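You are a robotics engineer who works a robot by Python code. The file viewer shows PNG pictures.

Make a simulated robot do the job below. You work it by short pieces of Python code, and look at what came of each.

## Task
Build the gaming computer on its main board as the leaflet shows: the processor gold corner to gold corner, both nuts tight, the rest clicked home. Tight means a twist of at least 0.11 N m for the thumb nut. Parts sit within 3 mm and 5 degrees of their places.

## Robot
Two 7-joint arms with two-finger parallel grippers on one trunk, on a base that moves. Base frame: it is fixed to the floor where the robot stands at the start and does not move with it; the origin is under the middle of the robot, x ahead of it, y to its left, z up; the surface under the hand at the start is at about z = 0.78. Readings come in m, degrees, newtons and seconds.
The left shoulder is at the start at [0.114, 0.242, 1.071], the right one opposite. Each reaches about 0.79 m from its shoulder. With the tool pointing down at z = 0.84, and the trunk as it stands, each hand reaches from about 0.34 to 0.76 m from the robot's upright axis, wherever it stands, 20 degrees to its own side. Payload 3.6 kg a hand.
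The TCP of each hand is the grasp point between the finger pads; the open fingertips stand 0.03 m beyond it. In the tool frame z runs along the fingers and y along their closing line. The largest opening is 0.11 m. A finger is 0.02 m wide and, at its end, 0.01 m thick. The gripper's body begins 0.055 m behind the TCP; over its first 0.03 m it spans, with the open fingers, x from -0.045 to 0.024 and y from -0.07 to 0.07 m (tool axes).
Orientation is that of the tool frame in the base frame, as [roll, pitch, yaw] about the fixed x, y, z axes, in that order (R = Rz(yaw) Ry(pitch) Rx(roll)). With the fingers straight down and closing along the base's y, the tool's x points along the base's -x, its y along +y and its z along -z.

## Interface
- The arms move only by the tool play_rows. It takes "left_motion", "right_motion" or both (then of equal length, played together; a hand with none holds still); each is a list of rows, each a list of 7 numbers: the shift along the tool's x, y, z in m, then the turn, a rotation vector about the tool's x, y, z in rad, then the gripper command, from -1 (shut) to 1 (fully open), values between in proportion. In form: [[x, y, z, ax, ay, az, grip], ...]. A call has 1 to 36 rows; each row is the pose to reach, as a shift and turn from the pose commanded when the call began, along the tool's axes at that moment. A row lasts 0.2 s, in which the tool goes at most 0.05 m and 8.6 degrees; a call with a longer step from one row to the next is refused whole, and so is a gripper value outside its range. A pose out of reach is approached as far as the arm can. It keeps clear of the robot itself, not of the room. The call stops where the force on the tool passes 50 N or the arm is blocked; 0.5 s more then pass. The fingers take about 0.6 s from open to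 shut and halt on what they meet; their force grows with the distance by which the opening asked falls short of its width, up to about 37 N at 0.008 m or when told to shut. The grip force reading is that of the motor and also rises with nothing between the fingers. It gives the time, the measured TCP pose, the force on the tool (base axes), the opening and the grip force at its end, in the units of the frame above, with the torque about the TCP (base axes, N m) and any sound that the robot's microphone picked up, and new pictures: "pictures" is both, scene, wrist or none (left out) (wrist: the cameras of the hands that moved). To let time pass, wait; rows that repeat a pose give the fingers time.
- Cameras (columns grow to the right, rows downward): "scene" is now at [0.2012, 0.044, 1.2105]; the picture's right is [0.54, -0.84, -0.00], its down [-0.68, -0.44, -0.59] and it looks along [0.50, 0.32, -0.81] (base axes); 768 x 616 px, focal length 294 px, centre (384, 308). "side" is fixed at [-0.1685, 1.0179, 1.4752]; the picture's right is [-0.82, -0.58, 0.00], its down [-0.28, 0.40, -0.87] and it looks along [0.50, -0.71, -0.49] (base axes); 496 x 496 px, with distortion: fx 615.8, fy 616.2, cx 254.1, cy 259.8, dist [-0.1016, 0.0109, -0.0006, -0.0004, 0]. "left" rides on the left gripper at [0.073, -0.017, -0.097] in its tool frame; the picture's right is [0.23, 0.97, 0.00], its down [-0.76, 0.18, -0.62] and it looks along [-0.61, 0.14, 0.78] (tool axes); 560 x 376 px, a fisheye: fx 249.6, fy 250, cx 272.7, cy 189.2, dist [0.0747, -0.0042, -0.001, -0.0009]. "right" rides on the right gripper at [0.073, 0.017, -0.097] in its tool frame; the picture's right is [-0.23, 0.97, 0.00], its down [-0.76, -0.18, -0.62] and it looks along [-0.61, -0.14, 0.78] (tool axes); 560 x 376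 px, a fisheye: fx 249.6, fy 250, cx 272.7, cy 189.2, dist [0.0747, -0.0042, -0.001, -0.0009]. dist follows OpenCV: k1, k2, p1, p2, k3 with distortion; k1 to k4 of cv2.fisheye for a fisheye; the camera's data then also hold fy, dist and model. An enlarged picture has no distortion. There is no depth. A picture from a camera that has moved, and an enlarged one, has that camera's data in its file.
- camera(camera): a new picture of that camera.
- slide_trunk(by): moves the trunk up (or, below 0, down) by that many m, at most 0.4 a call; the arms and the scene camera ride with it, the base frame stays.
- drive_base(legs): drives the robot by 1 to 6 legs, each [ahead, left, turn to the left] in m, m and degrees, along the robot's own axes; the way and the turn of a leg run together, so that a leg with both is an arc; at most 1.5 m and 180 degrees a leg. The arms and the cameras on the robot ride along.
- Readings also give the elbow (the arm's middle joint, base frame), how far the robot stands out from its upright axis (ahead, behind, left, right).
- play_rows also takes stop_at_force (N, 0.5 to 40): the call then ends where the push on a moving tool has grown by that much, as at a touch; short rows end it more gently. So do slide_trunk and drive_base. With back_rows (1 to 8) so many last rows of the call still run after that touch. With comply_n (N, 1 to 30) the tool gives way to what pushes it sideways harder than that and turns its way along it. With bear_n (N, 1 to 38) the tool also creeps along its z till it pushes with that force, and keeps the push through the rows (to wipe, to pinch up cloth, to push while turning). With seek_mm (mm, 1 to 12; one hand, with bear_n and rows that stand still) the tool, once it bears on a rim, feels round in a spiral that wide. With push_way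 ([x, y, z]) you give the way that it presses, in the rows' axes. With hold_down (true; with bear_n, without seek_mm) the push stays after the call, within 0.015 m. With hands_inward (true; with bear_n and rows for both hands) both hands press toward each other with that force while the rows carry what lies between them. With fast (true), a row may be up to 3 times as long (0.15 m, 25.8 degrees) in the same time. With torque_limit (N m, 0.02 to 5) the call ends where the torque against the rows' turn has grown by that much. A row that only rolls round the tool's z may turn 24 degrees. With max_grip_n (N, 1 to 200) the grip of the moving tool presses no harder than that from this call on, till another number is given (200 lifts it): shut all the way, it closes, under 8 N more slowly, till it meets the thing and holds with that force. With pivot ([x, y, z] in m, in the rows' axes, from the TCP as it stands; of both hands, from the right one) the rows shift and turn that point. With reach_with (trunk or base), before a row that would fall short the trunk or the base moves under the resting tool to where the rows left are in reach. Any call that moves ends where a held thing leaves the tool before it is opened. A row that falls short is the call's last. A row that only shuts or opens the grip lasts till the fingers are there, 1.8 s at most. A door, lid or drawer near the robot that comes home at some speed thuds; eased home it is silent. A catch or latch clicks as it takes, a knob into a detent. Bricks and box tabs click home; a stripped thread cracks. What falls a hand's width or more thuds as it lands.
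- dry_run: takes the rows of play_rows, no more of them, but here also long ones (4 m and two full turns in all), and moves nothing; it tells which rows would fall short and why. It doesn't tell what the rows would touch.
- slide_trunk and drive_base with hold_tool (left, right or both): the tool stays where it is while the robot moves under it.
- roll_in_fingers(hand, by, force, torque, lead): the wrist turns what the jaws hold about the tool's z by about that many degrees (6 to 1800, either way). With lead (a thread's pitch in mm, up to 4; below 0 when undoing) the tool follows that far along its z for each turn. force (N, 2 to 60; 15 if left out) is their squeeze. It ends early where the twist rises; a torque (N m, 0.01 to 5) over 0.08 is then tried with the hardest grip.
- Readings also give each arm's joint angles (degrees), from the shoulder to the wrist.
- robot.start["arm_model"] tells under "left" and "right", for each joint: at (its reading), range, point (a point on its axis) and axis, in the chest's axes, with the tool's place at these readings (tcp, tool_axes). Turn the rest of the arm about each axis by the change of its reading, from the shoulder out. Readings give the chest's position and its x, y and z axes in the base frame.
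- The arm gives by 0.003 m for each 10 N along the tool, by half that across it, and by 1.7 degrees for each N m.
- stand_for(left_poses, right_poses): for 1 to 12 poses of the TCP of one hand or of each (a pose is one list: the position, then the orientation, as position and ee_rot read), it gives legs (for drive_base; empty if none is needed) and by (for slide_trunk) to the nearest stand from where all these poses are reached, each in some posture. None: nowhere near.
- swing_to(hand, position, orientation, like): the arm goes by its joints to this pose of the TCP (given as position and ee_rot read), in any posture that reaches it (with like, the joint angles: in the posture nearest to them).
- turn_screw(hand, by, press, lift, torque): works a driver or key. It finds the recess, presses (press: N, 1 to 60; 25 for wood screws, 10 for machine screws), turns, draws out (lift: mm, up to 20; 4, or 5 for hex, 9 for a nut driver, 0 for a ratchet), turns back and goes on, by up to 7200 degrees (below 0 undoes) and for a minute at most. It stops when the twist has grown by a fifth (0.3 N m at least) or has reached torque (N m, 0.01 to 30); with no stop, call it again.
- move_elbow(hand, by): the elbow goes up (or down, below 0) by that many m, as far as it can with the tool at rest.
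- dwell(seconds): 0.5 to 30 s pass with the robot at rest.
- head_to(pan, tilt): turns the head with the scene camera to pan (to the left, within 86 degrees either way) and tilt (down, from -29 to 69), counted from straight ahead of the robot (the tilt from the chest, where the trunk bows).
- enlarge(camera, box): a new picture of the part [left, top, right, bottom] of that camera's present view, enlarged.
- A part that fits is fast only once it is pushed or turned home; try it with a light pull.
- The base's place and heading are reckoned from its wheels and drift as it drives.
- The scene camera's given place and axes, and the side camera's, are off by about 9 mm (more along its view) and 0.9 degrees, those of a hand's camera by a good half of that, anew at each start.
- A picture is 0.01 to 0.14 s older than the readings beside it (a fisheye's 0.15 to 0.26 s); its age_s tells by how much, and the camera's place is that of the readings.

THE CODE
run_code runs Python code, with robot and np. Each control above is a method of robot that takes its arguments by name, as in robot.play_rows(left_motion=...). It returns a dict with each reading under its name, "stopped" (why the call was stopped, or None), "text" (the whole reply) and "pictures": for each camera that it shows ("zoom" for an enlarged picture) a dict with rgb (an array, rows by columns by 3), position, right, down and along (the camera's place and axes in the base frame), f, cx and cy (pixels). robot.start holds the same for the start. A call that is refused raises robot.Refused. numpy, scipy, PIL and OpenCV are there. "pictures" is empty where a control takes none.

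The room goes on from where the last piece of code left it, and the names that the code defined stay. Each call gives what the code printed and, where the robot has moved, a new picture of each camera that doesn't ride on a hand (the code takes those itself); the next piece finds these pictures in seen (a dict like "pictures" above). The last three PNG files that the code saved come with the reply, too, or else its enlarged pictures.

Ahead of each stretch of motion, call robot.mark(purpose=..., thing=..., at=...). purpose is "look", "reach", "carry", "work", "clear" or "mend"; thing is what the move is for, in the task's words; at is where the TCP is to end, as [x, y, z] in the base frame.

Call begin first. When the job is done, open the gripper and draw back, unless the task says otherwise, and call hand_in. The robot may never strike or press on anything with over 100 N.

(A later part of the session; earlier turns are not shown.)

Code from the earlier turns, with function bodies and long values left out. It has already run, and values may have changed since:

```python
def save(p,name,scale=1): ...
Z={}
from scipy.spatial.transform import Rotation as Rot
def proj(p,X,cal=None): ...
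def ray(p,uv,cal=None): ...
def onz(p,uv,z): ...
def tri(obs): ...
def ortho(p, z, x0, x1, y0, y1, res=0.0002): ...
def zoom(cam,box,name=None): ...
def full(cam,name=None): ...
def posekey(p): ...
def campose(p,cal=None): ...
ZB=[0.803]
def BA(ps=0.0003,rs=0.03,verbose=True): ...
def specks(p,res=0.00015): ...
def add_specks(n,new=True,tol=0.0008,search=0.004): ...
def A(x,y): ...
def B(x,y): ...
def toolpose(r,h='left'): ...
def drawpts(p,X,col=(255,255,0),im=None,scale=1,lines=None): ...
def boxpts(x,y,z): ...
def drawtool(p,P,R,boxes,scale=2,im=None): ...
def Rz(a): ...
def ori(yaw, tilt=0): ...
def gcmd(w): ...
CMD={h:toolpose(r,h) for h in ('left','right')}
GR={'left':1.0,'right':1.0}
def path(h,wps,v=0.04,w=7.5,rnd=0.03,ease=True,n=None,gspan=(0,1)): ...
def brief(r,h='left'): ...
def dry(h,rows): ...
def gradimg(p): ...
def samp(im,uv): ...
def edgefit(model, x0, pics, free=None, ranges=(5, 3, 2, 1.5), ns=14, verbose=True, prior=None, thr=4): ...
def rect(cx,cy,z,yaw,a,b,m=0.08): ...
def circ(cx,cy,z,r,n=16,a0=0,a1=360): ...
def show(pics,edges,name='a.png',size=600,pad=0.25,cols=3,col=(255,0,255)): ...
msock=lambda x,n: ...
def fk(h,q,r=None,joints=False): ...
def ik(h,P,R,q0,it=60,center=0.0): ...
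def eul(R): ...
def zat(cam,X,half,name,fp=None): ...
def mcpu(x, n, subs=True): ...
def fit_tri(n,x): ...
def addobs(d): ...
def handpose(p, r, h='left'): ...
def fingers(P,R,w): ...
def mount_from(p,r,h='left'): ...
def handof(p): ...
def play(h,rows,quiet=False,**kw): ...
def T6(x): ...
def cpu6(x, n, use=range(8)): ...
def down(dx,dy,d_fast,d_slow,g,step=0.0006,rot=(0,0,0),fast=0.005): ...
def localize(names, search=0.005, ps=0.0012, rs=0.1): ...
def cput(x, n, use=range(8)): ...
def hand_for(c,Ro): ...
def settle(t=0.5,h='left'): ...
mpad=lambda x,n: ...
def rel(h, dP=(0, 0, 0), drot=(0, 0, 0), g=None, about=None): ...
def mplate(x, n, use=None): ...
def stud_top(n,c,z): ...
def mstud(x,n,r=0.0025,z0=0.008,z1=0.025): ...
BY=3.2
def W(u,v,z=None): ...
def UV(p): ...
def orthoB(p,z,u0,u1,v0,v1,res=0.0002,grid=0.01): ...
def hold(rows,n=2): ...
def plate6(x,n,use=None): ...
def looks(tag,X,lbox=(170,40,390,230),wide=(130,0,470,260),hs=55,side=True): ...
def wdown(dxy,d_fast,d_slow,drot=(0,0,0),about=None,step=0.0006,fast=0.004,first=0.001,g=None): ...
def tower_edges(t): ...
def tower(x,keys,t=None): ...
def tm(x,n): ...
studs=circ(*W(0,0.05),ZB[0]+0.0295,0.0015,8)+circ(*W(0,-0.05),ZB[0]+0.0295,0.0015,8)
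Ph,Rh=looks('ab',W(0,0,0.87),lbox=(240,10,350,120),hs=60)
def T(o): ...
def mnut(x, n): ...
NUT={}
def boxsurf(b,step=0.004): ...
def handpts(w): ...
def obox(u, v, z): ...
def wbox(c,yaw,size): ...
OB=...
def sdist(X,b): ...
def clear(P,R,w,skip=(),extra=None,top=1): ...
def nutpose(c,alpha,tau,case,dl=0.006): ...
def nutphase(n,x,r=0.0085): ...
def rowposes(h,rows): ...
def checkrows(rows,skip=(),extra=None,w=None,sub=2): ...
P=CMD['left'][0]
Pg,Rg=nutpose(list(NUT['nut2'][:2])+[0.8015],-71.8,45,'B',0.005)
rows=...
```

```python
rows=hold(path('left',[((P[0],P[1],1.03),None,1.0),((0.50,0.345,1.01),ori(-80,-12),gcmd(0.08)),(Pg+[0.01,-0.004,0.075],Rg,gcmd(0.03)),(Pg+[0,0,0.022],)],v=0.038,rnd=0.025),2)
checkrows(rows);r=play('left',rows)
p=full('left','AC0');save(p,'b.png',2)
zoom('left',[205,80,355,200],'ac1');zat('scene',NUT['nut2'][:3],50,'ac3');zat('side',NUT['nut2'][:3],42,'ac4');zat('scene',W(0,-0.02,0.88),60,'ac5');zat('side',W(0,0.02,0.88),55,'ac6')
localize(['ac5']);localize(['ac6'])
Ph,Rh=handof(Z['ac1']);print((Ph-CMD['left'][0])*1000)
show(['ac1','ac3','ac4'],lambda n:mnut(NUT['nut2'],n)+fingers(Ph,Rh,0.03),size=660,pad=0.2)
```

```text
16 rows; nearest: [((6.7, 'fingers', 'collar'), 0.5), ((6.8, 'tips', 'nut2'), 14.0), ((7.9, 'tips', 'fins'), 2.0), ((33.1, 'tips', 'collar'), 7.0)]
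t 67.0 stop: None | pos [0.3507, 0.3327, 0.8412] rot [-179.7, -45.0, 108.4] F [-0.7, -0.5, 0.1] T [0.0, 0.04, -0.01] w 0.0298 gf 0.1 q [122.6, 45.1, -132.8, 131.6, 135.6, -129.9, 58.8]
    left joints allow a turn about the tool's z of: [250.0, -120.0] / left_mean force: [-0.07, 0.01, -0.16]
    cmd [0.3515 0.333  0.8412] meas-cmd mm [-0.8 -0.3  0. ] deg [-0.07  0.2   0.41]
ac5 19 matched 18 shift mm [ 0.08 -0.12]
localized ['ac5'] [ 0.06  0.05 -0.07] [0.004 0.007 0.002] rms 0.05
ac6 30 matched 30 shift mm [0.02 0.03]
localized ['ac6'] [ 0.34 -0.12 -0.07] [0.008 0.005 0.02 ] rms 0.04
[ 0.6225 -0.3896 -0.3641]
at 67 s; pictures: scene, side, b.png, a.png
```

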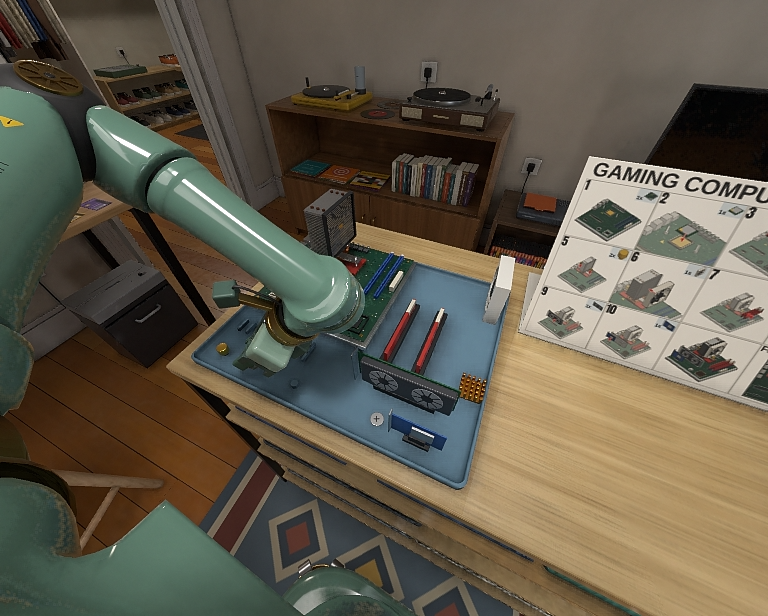

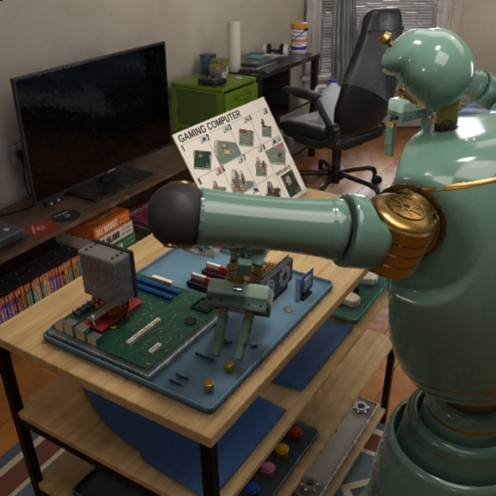

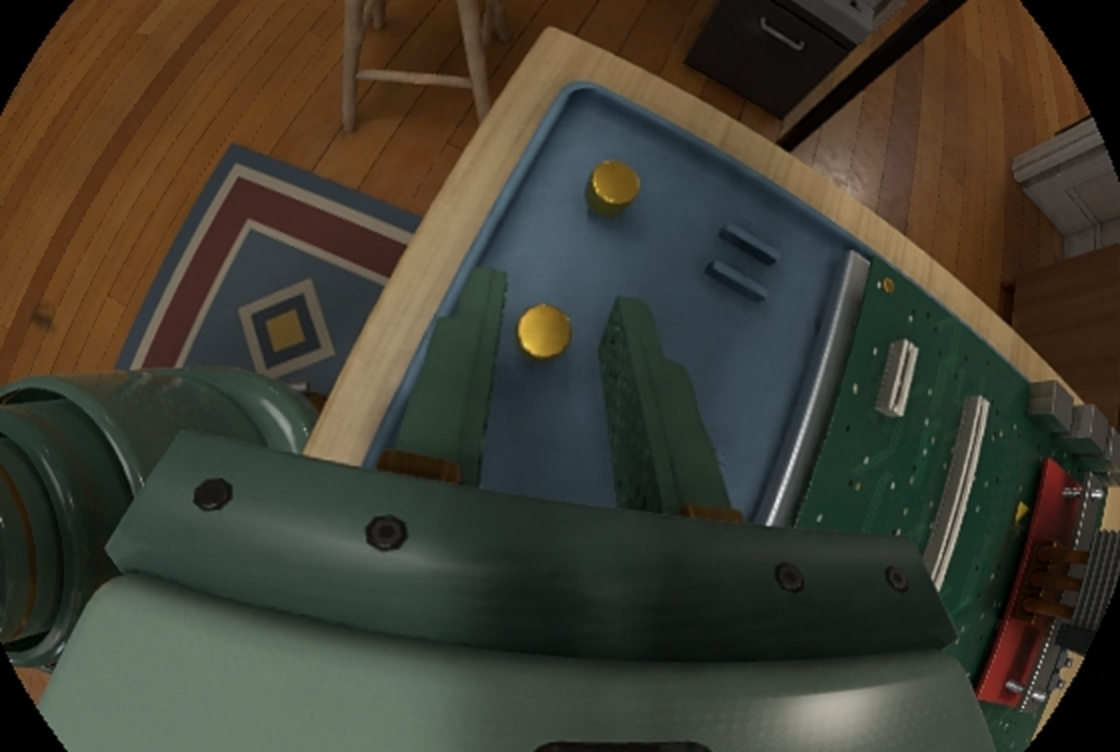

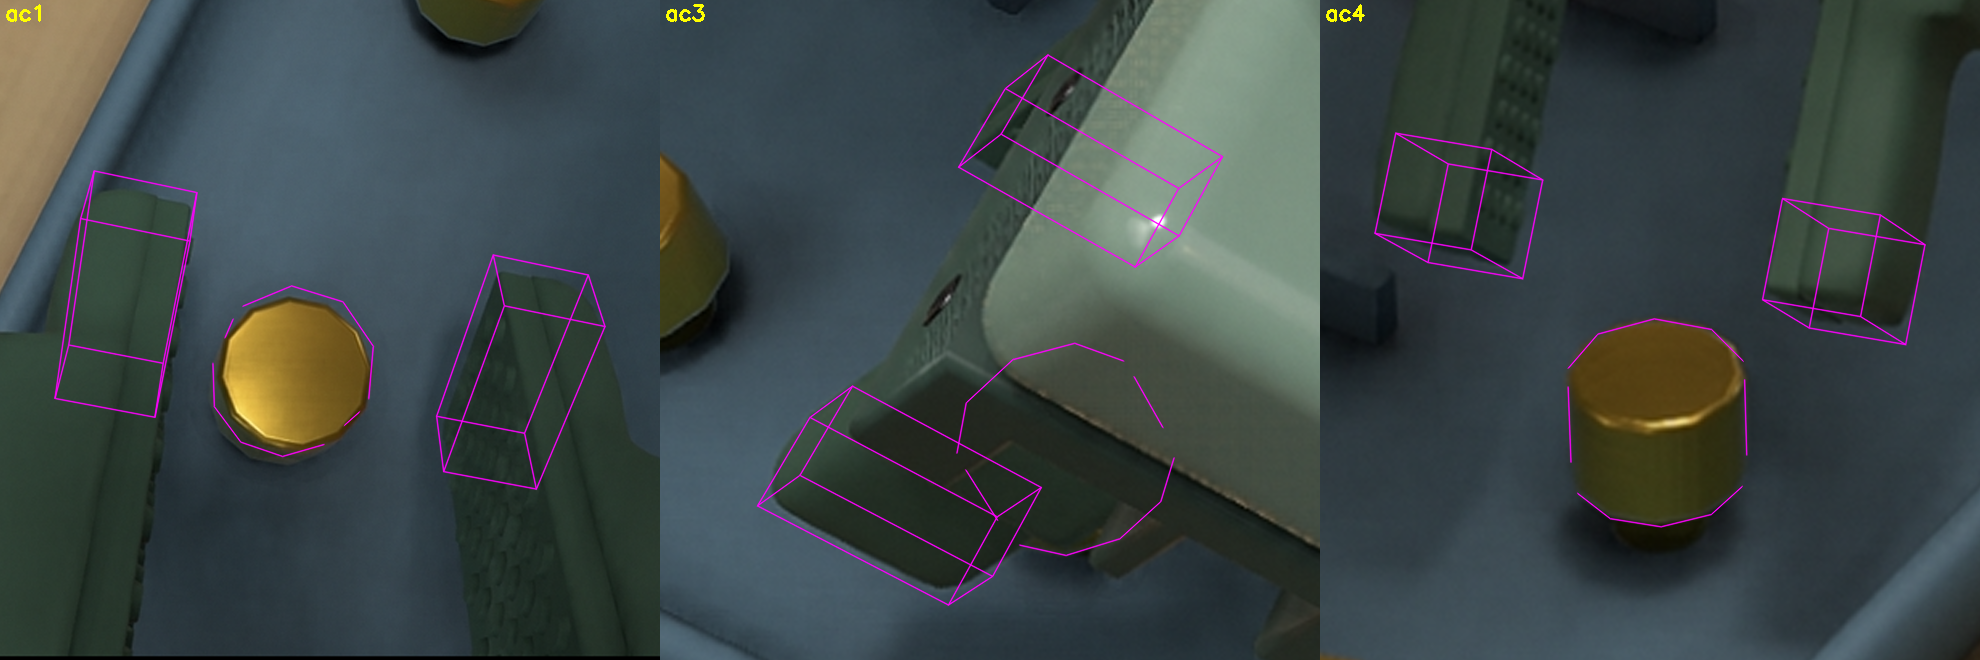

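```python
zoom('left',[400,125,530,300],'ac2');localize(['ac2'])
Ph,Rh=handof(Z['ac1']);print((Ph-CMD['left'][0])*1000)
nn=edgefit(lambda x,n:circ(x[0],x[1],x[2]-0.0006,0.0087,12),NUT['nut2'][:3],['ac1'],free=[0,1],ranges=(8,5,3),ns=4)
CMD['left']=(Ph,Rh)
Pg,Rg=nutpose([nn[0],nn[1],0.8017],-71.8,45,'B',0.005);Pg=Pg-Rg[:,1]*0.0004
d=Pg-Ph;print(d*1000)
rows=[rel('left',d*[k,k,j]) for k,j in((0.6,0.25),(1,0.6),(1,0.88),(1,1))]+[rel('left',d,g=-1.0)]
r=play('left',rows,max_grip_n=15)
zoom('left',[225,100,335,200],'ad1');zoom('left',[400,125,540,300],'ad2');zat('side',NUT['nut2'][:3],42,'ad4');localize(['ad2'])
Ph,Rh=handof(Z['ad1']);print((Ph-CMD['left'][0])*1000)
nn=edgefit(lambda x,n:circ(x[0],x[1],x[2]-0.0006,0.0087,12) if n=='ad1' else mnut(list(x)+[0.0088,0.0125],n)[6:],nn,['ad1','ad4'],free=[0,1,2],ranges=(8,5,3),ns=4)
HT=Rh.T@(nn-Ph);HR=Rh.T@Rz(-71.8);print('nut top in hand',HT*1000)
show(['ad1','ad4'],lambda n:circ(nn[0],nn[1],nn[2]-0.0006,0.0087,12)+circ(nn[0],nn[1],nn[2]-0.0187,0.0047,8),size=700,pad=1.2)
```

```text
ac2 29 matched 29 shift mm [2.27 1.52]
localized ['ac2'] [-0.04 -0.71 -2.22] [0.063 0.093 0.008] rms 0.15
[0.1487 0.058  1.9241]
fit [0.3463 0.3497 0.8072] {'ac1': (45, 1.43)}
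[ -0.1368  -0.27   -23.7241]
t 69.3 stop: None | pos [0.3519, 0.3322, 0.8187] rot [180.0, -45.1, 108.3] F [-1.1, -0.4, 1.6] T [0.06, 0.07, 0.0] w 0.0169 gf 14.2 q [118.3, 44.4, -132.3, 130.2, 131.9, -129.3, 59.6]
    left joints allow a turn about the tool's z of: [250.0, -120.0]
    cmd [0.3515 0.3328 0.8194] meas-cmd mm [ 0.4 -0.6 -0.7] deg [ 0.09 -0.15 -0.33]
ad2 28 matched 28 shift mm [-0.58  0.83]
localized ['ad2'] [ 0.92 -1.14  0.37] [-0.082 -0.132  0.031] rms 0.14
[ 0.4799 -0.301  -0.0695]
fit [0.3465 0.3502 0.8074] {'ad1': (46, 0.8), 'ad4': (16, 0.21)}
nut top in hand [ 4.5898  0.3716 21.5138]
at 69 s; pictures: scene, side, a.png
```

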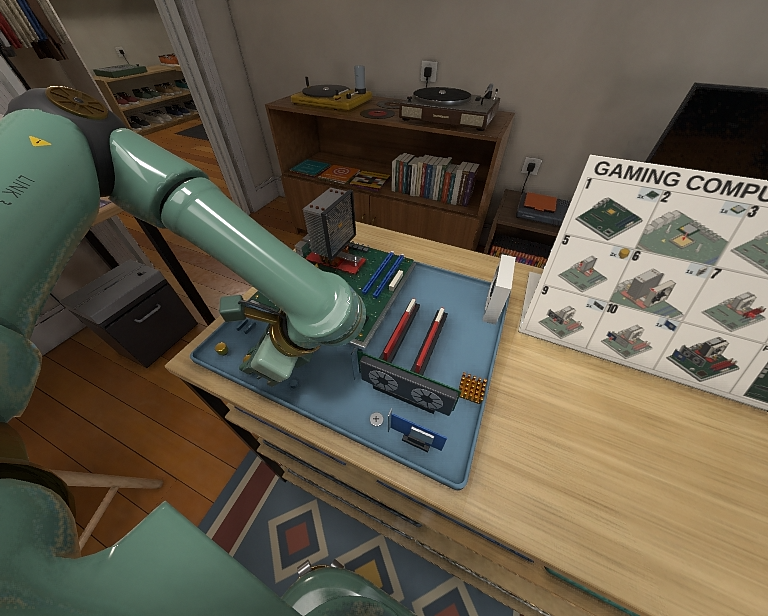

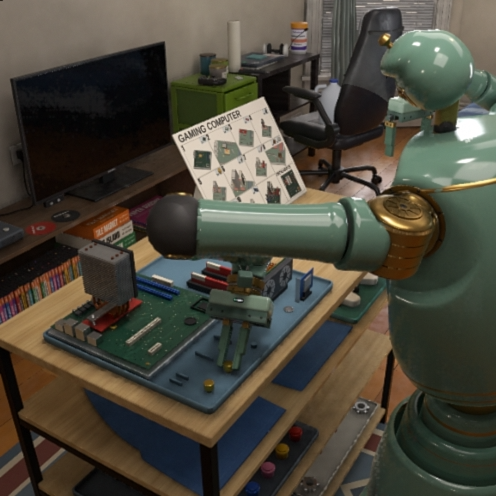

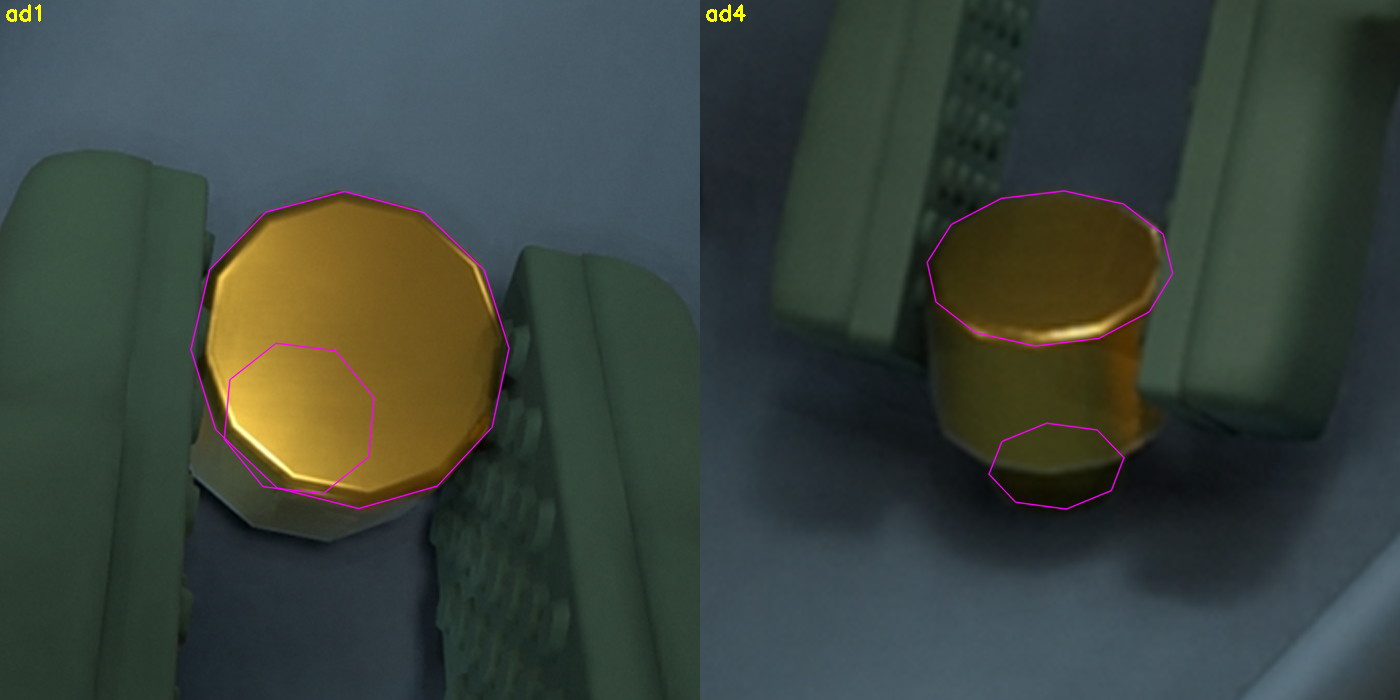

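```python
CMD['left']=(Ph,Rh);OB.pop('nut2')
AL0=-65+BY
tgt=hand_for(W(0,-0.05,ZB[0]+0.0525),Rz(AL0))
robot.mark(purpose='carry',thing='thumb nut',at=hand_for(W(0,-0.05,ZB[0]+0.047),Rz(AL0))[0].tolist())
rows=hold(path('left',[hand_for([nn[0],nn[1],0.872],Rz(-71.8)),hand_for(W(-0.07,-0.08,0.882),Rz(-70)),hand_for(W(-0.005,-0.06,0.878),Rz(AL0)),tgt],v=0.035,rnd=0.025),2)
checkrows(rows,skip=['tray']);dry('left',rows);r=play('left',rows)
Ph,Rh=looks('ae',W(0,-0.05,0.85),lbox=(225,100,335,200),wide=(130,60,480,260),hs=50)
nt=Ph+Rh@HT;print(UV(nt)*1000,(nt[2]-ZB[0])*1000)
def nutm(t): return circ(t[0],t[1],t[2]-0.0006,0.0087,12)+circ(t[0],t[1],t[2]-0.0187,0.0047,8)
show(['ae1','ae3','ae4'],lambda n:nutm(nt)+studs[8:]+circ(*W(0,-0.05),ZB[0]+0.0233,0.003,8),size=660,pad=1.0)
```

```text
15 rows; nearest: [((9.6, 'tips', 'collar'), 13.0), ((36.5, 'wrist', 'gpu'), 0.5), ((38.9, 'tips', 'nut1'), 1.0), ((48.3, 'tips', 'board'), 5.5)]
every row is in reach
t 72.9 stop: None | pos [0.629, 0.2959, 0.8749] rot [-179.9, -45.3, 118.2] F [0.6, -0.4, -0.1] T [-0.01, -0.01, 0.0] w 0.0168 gf 13.4 q [107.2, 10.6, -116.7, 39.3, 143.9, -146.2, 20.6]
    left joints allow a turn about the tool's z of: [200.0, -160.0] / left_mean force: [0.29, -0.14, -0.33]
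    cmd [0.6297 0.2966 0.8765] meas-cmd mm [-0.7 -0.7 -1.6] deg [ 0.14  0.01 -0.02]
ae1 5 matched 5 shift mm [ 0.6  -0.54]
ae2 32 matched 31 shift mm [ 0.44 -0.48]
localized ['ae1', 'ae2'] [ 0.12  0.82 -0.29] [-0.027 -0.037  0.153] rms 0.22
ae3 53 matched 52 shift mm [-0.03 -0.05]
localized ['ae3'] [ 0.05  0.19 -0.04] [ 0.014 -0.001 -0.002] rms 0.06
ae4 21 matched 21 shift mm [-0.03  0.01]
localized ['ae4'] [ 0.23 -0.15 -0.23] [0.007 0.013 0.017] rms 0.05
hand [0.6284 0.2954 0.876 ] hand-cmd [-1.23 -1.22 -0.5 ] [0.06 0.09 0.03]
[ -1.3223 -51.1351] 52.03613353291858
at 73 s; pictures: scene, side, a.png
```

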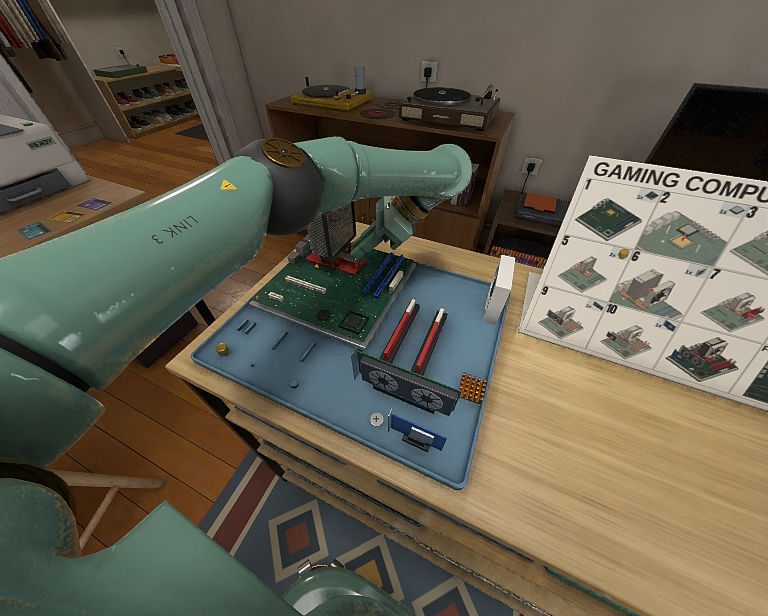

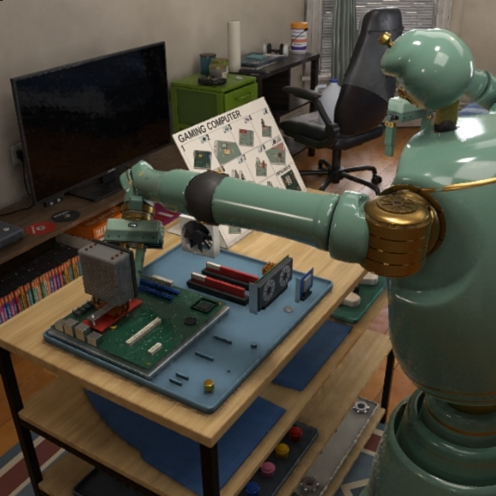

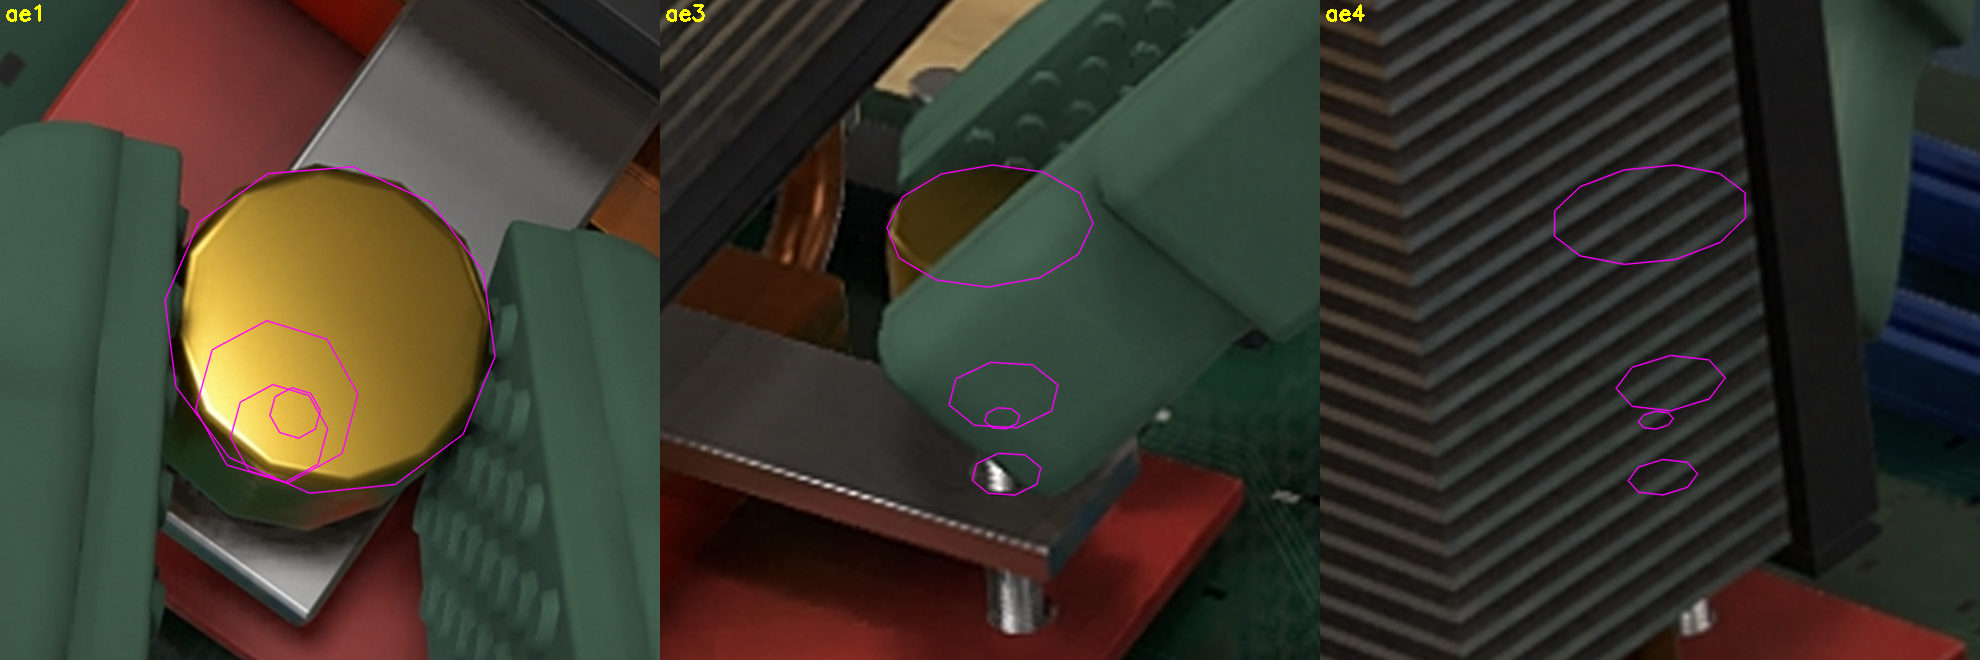

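```python
def fitnut(n,x0):
    return edgefit(lambda x,n:circ(x[0],x[1],x[2]-0.0006,0.0087,12),x0,[n],free=[0,1],ranges=(8,5,3),ns=4,verbose=False)
nt=fitnut('ae1',nt);print(UV(nt)*1000)
CMD['left']=(Ph,Rh);HT=Rh.T@(nt-Ph)
SR=W(0,-0.05);d=SR-nt[:2]
r=play('left',wdown(d,0.0025,0.007,step=0.0005,fast=0.001,first=0.0005),stop_at_force=2.0)
Ph,Rh=looks('af',W(0,-0.05,0.85),lbox=(225,100,335,200),wide=(130,60,480,260),hs=50,side=False)
nt=fitnut('af1',Ph+Rh@HT);print(UV(nt)*1000,(nt[2]-ZB[0])*1000)
show(['af1','af3'],lambda n:nutm(nt)+studs[8:]+circ(*W(0,-0.05),ZB[0]+0.0233,0.003,8),size=660,pad=1.0)
```

```text
[ -1.2161 -51.1891]
t 75.2 stop: stopped in row 9 (left hand): the force on the tool changed by as much as was asked; the commanded pose now lies on the row's line, as far along as the tool got | pos [0.631, 0.2963, 0.873] rot [-179.9, -45.3, 118.3] F [0.8, 0.3, 0.3] T [-0.02, -0.02, -0.01] w 0.0169 gf 14.6 q [106.5, 10.0, -116.1, 37.4, 142.7, -145.9, 19.2]
    left joints allow a turn about the tool's z of: [200.0, -160.0] / stopped in row 9 (left hand): the force on the tool changed by as much as was asked; the commanded pose now lies on the row's line, as far along as the tool got
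    cmd [0.6296 0.2967 0.873 ] meas-cmd mm [ 1.4 -0.4  0. ] deg [ 0.08 -0.07  0.05]
af1 4 matched 2 shift mm [-0.16  0.26]
af2 31 matched 31 shift mm [-0.05  0.2 ]
localized ['af1', 'af2'] [-0.47 -1.23  3.2 ] [-0.158 -0.04  -0.058] rms 0.11
af3 52 matched 52 shift mm [ 0.02 -0.08]
localized ['af3'] [ 0.04  0.12 -0.03] [0.009 0.003 0.005] rms 0.11
hand [0.6299 0.2965 0.8714] hand-cmd [ 0.35 -0.2  -1.58] [-0.06 -0.08  0.13]
[  0.2448 -50.0175] 47.37903979666447
at 75 s; pictures: scene, side, a.png
```

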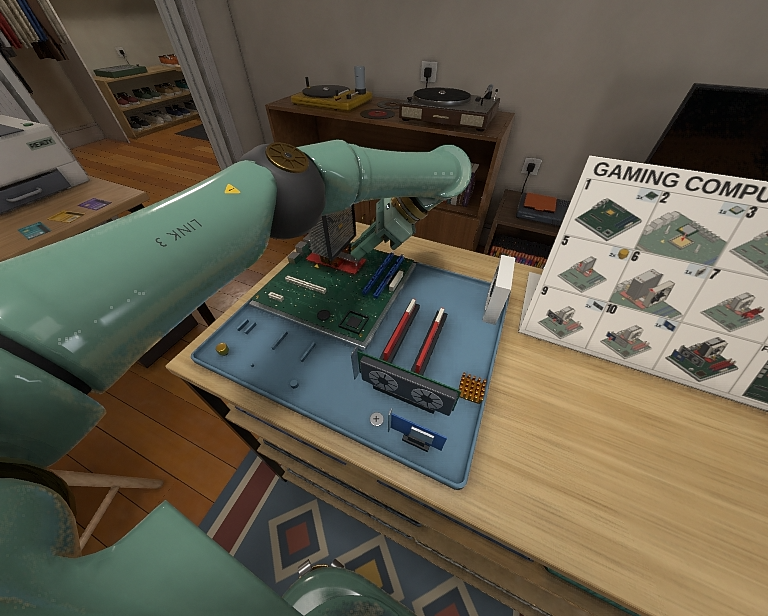

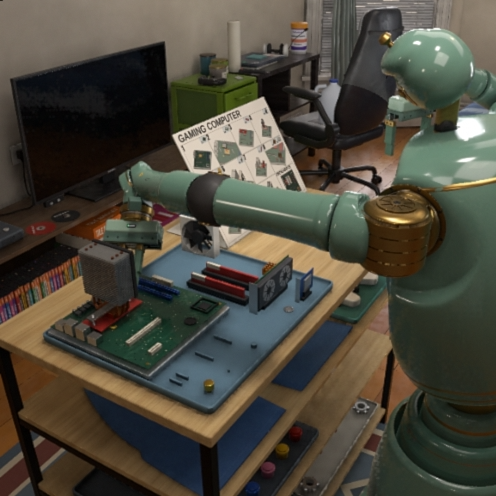

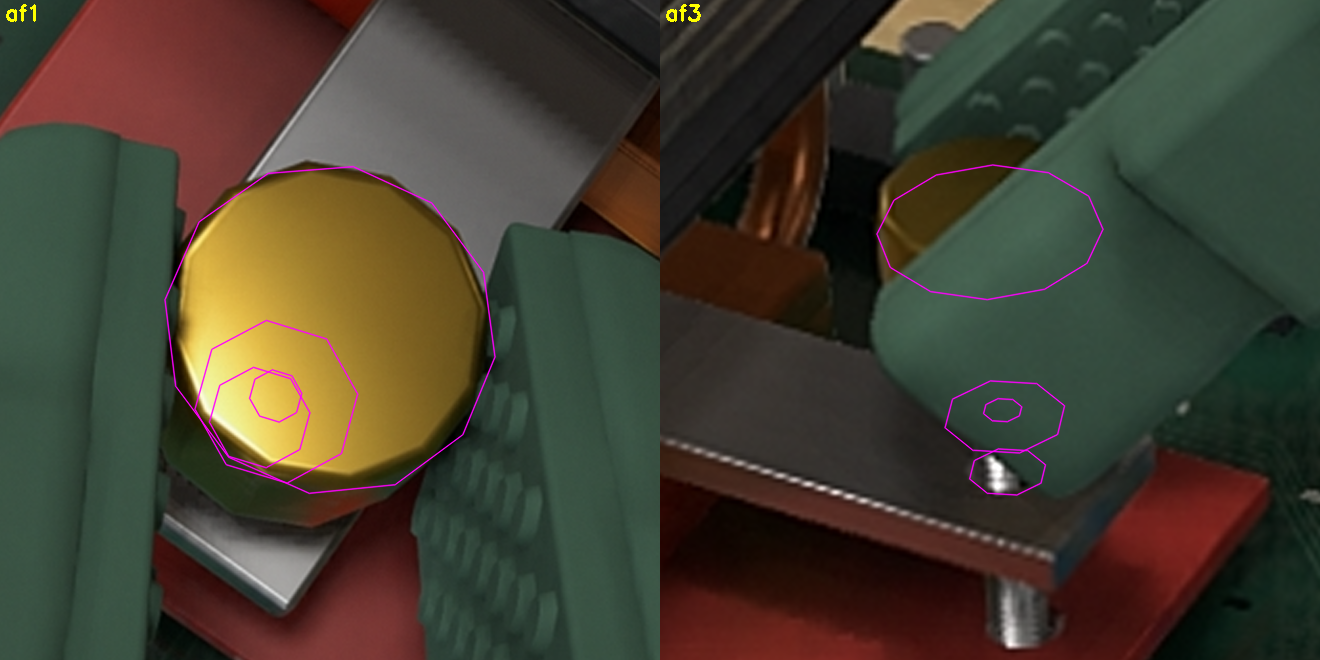

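```python
r=settle()
Ph,Rh=looks('ag',W(0,-0.05,0.85),lbox=(225,100,335,200),wide=(130,60,480,260),hs=50,side=False)
nt=fitnut('ag1',Ph+Rh@HT);print(UV(nt)*1000,(nt[2]-ZB[0])*1000)
show(['ag1','ag3'],lambda n:nutm(nt)+studs[8:]+circ(*W(0,-0.05),ZB[0]+0.0233,0.003,8),size=660,pad=1.0)
```

```text
t 75.7 stop: None | pos [0.6306, 0.2964, 0.8724] rot [-179.9, -45.3, 118.2] F [-0.4, 0.3, -0.8] T [0.04, 0.01, 0.01] w 0.0169 gf 13.8 q [106.5, 10.0, -116.1, 37.4, 142.7, -145.9, 19.2]
    left_mean force: [0.37, 0.21, -0.38]
ag1 3 matched 3 shift mm [-0.27  0.87]
ag2 30 matched 29 shift mm [-0.47  0.78]
localized ['ag1', 'ag2'] [ 0.36 -0.59 -0.42] [ 0.043  0.018 -0.071] rms 0.1
ag3 52 matched 51 shift mm [ 0.01 -0.13]
localized ['ag3'] [ 0.04  0.18 -0.1 ] [0.011 0.007 0.009] rms 0.05
hand [0.6308 0.2966 0.8738] hand-cmd [ 1.2  -0.1   0.76] [ 0.02 -0.02  0.01]
[  1.1271 -49.9235] 49.751949799691
at 76 s; pictures: scene, side, a.png
```

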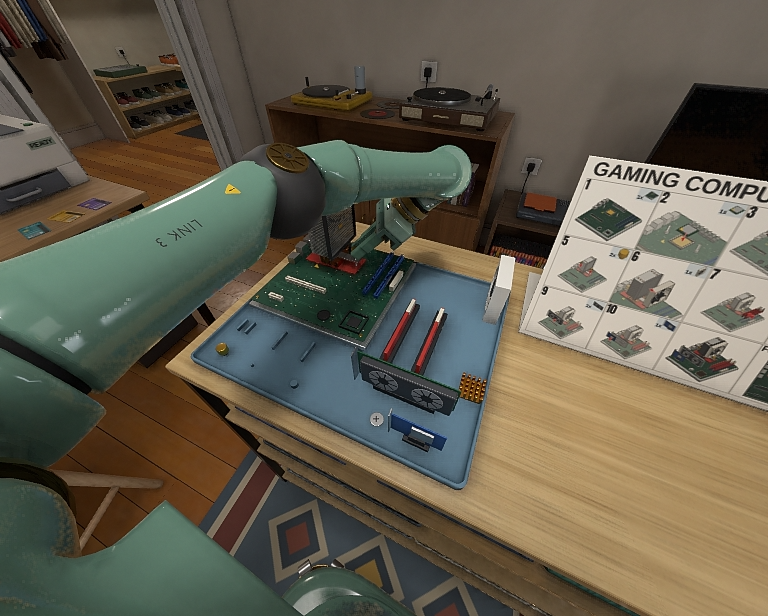

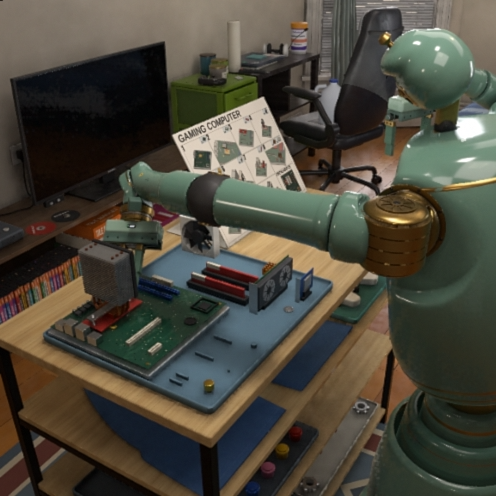

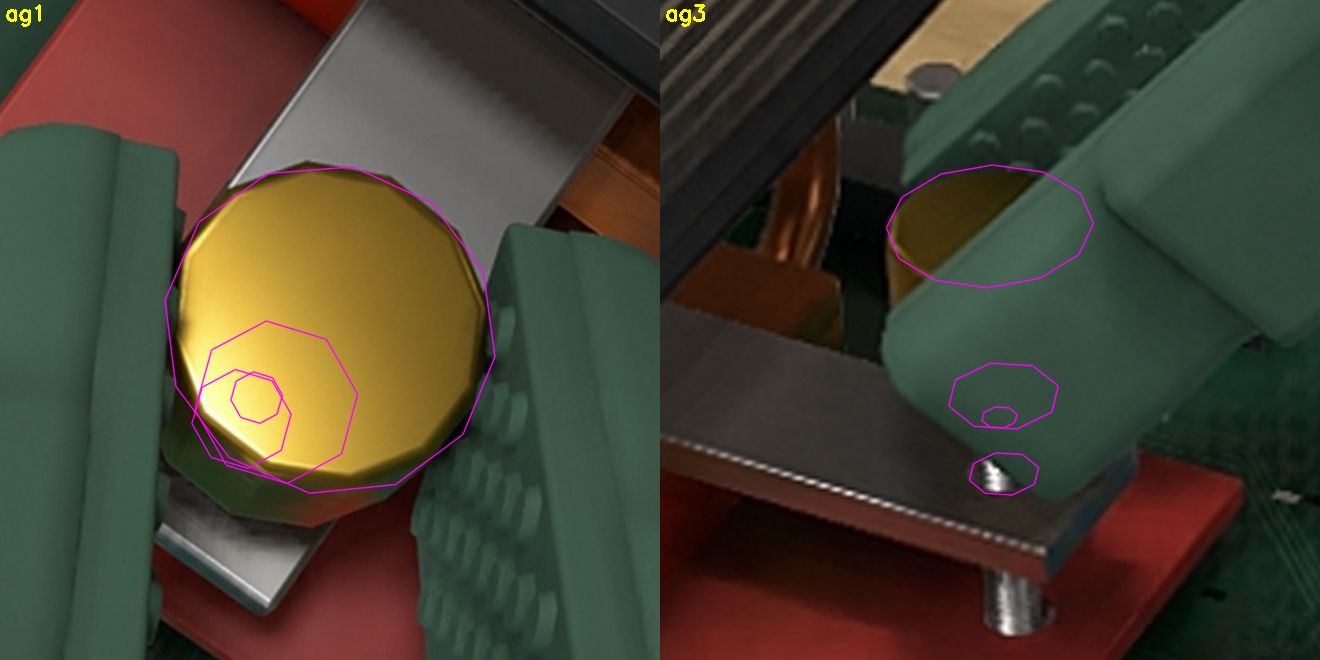

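```python
CMD['left']=(Ph,Rh)
robot.mark(purpose='work',thing='thumb nut',at=hand_for(W(0,-0.05,ZB[0]+0.047),Rz(AL0-60))[0].tolist())
d=np.r_[SR-nt[:2]+Rz(BY)[:2,:2]@[0.0002,-0.0002],0];ax=nt.copy()
rows=[rel('left',d+[0,0,-z]) for z in(0.001,0.0024,0.0036)]
rows+=[rel('left',d+[0,0,-0.0038-0.0002*k],(0,0,-60*k),about=ax) for k in np.cumsum([0.4,0.8,1,1,1,1,1,1,0.8,0.4])/8.4]
rows=hold(rows,3);checkrows(rows,skip=['bar'])
def twist(r,S):
    F=np.array(r.get('left_mean force',r['left_contact_force']));Tq=np.array(r['left_wrist_torque']);p=toolpose(r)[0]-np.r_[S,0]
    return round(float(Tq[2]+p[0]*F[1]-p[1]*F[0]),3)
r=play('left',rows);print('twist',twist(r,SR))
Ph,Rh=looks('ah',W(0,-0.05,0.85),lbox=(225,100,335,200),wide=(130,60,480,260),hs=50,side=False)
nt=fitnut('ah1',Ph+Rh@HT);print(UV(nt)*1000,(nt[2]-ZB[0])*1000)
show(['ah1','ah3'],lambda n:nutm(nt)+studs[8:]+circ(*W(0,-0.05),ZB[0]+0.0233,0.003,8),size=660,pad=1.0)
```

```text
16 rows; nearest: [((8.8, 'tips', 'collar'), 13.0)]
t 78.9 stop: None | pos [0.611, 0.2971, 0.8709] rot [179.8, -45.5, 58.4] F [-1.8, 1.4, 4.0] T [0.08, 0.0, 0.08] w 0.0169 gf 14.3 q [104.0, 38.6, -101.2, 99.0, 92.3, -126.5, -15.9]
    left joints allow a turn about the tool's z of: [150.0, -190.0] / left_mean force: [-2.29, 1.01, 3.82]
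    cmd [0.6112 0.2972 0.8698] meas-cmd mm [-0.2 -0.1  1.1] deg [ 0.05 -0.36 -0.07]
twist 0.033
ah1 no match
ah2 17 matched 17 shift mm [-0.04  0.3 ]
localized ['ah1', 'ah2'] [-0.25 -0.28 -0.03] [-0.007  0.028  0.004] rms 0.05
ah3 45 matched 43 shift mm [-0.06 -0.07]
localized ['ah3'] [-0.05  0.21 -0.13] [0.013 0.009 0.005] rms 0.04
hand [0.6108 0.297  0.8712] hand-cmd [-0.39 -0.19  1.44] [ 0.1  -0.35  0.07]
[  0.0194 -50.0573] 47.281008871263076
at 79 s; pictures: scene, side, a.png
```

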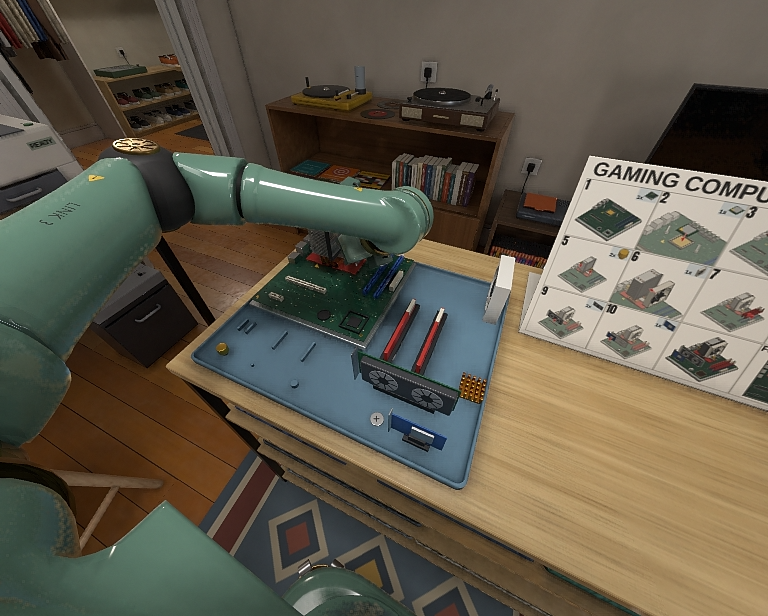

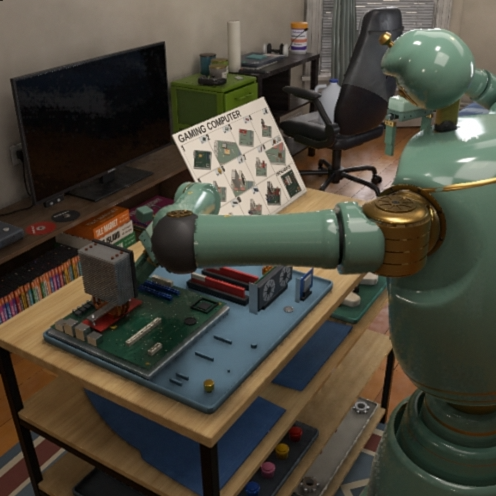

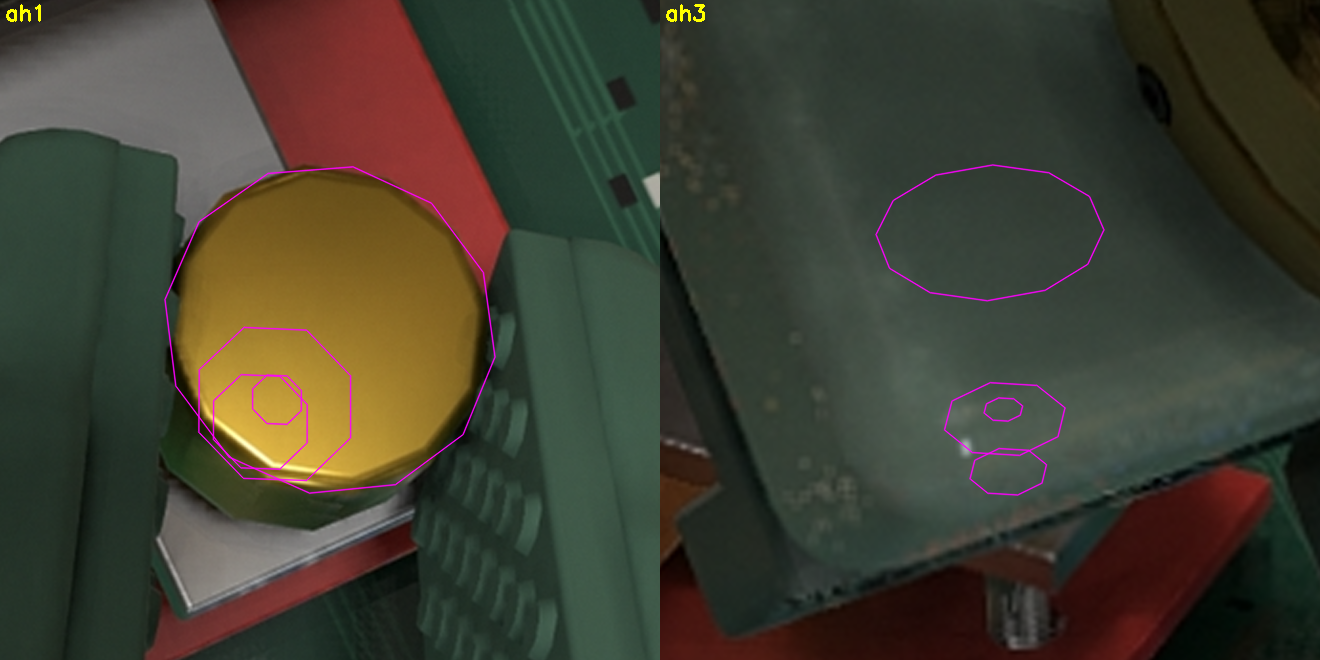

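```python
r=play('left',[rel('left',(0,0,z)) for z in(0.0015,0.003,0.0033,0.0033,0.0033,0.0033)])
Ph,Rh=looks('ai',W(0,-0.05,0.85),lbox=(225,100,335,200),wide=(130,60,480,260),hs=50,side=False)
nt=fitnut('ai1',Ph+Rh@HT);print(UV(nt)*1000,(nt[2]-ZB[0])*1000)
```

```text
t 80.2 stop: None | pos [0.611, 0.2973, 0.871] rot [179.9, -45.1, 58.3] F [0.2, -2.6, -4.6] T [-0.1, -0.02, -0.05] w 0.0169 gf 13.4 q [104.1, 38.9, -101.1, 99.2, 92.5, -126.3, -16.2]
    left joints allow a turn about the tool's z of: [150.0, -190.0] / left_mean force: [-0.59, -2.82, -4.39]
    cmd [0.6112 0.2972 0.8731] meas-cmd mm [-0.2  0.1 -2.1] deg [-0.26 -0.09 -0.1 ]
ai1 no match
ai2 18 matched 18 shift mm [1.47 0.98]
localized ['ai1', 'ai2'] [ 1.09 -1.37 -0.9 ] [ 0.014  0.091 -0.03 ] rms 0.05
ai3 45 matched 43 shift mm [-0.09 -0.07]
localized ['ai3'] [-0.09  0.17 -0.08] [0.008 0.01  0.007] rms 0.05
hand [0.6109 0.2973 0.8714] hand-cmd [-0.3   0.02 -1.7 ] [-0.2  -0.12 -0.05]
[  0.1379 -49.9061] 47.31750843500959
at 80 s; pictures: scene, side, 266_zoom.png, 267_zoom.png, 268_zoom.png
```

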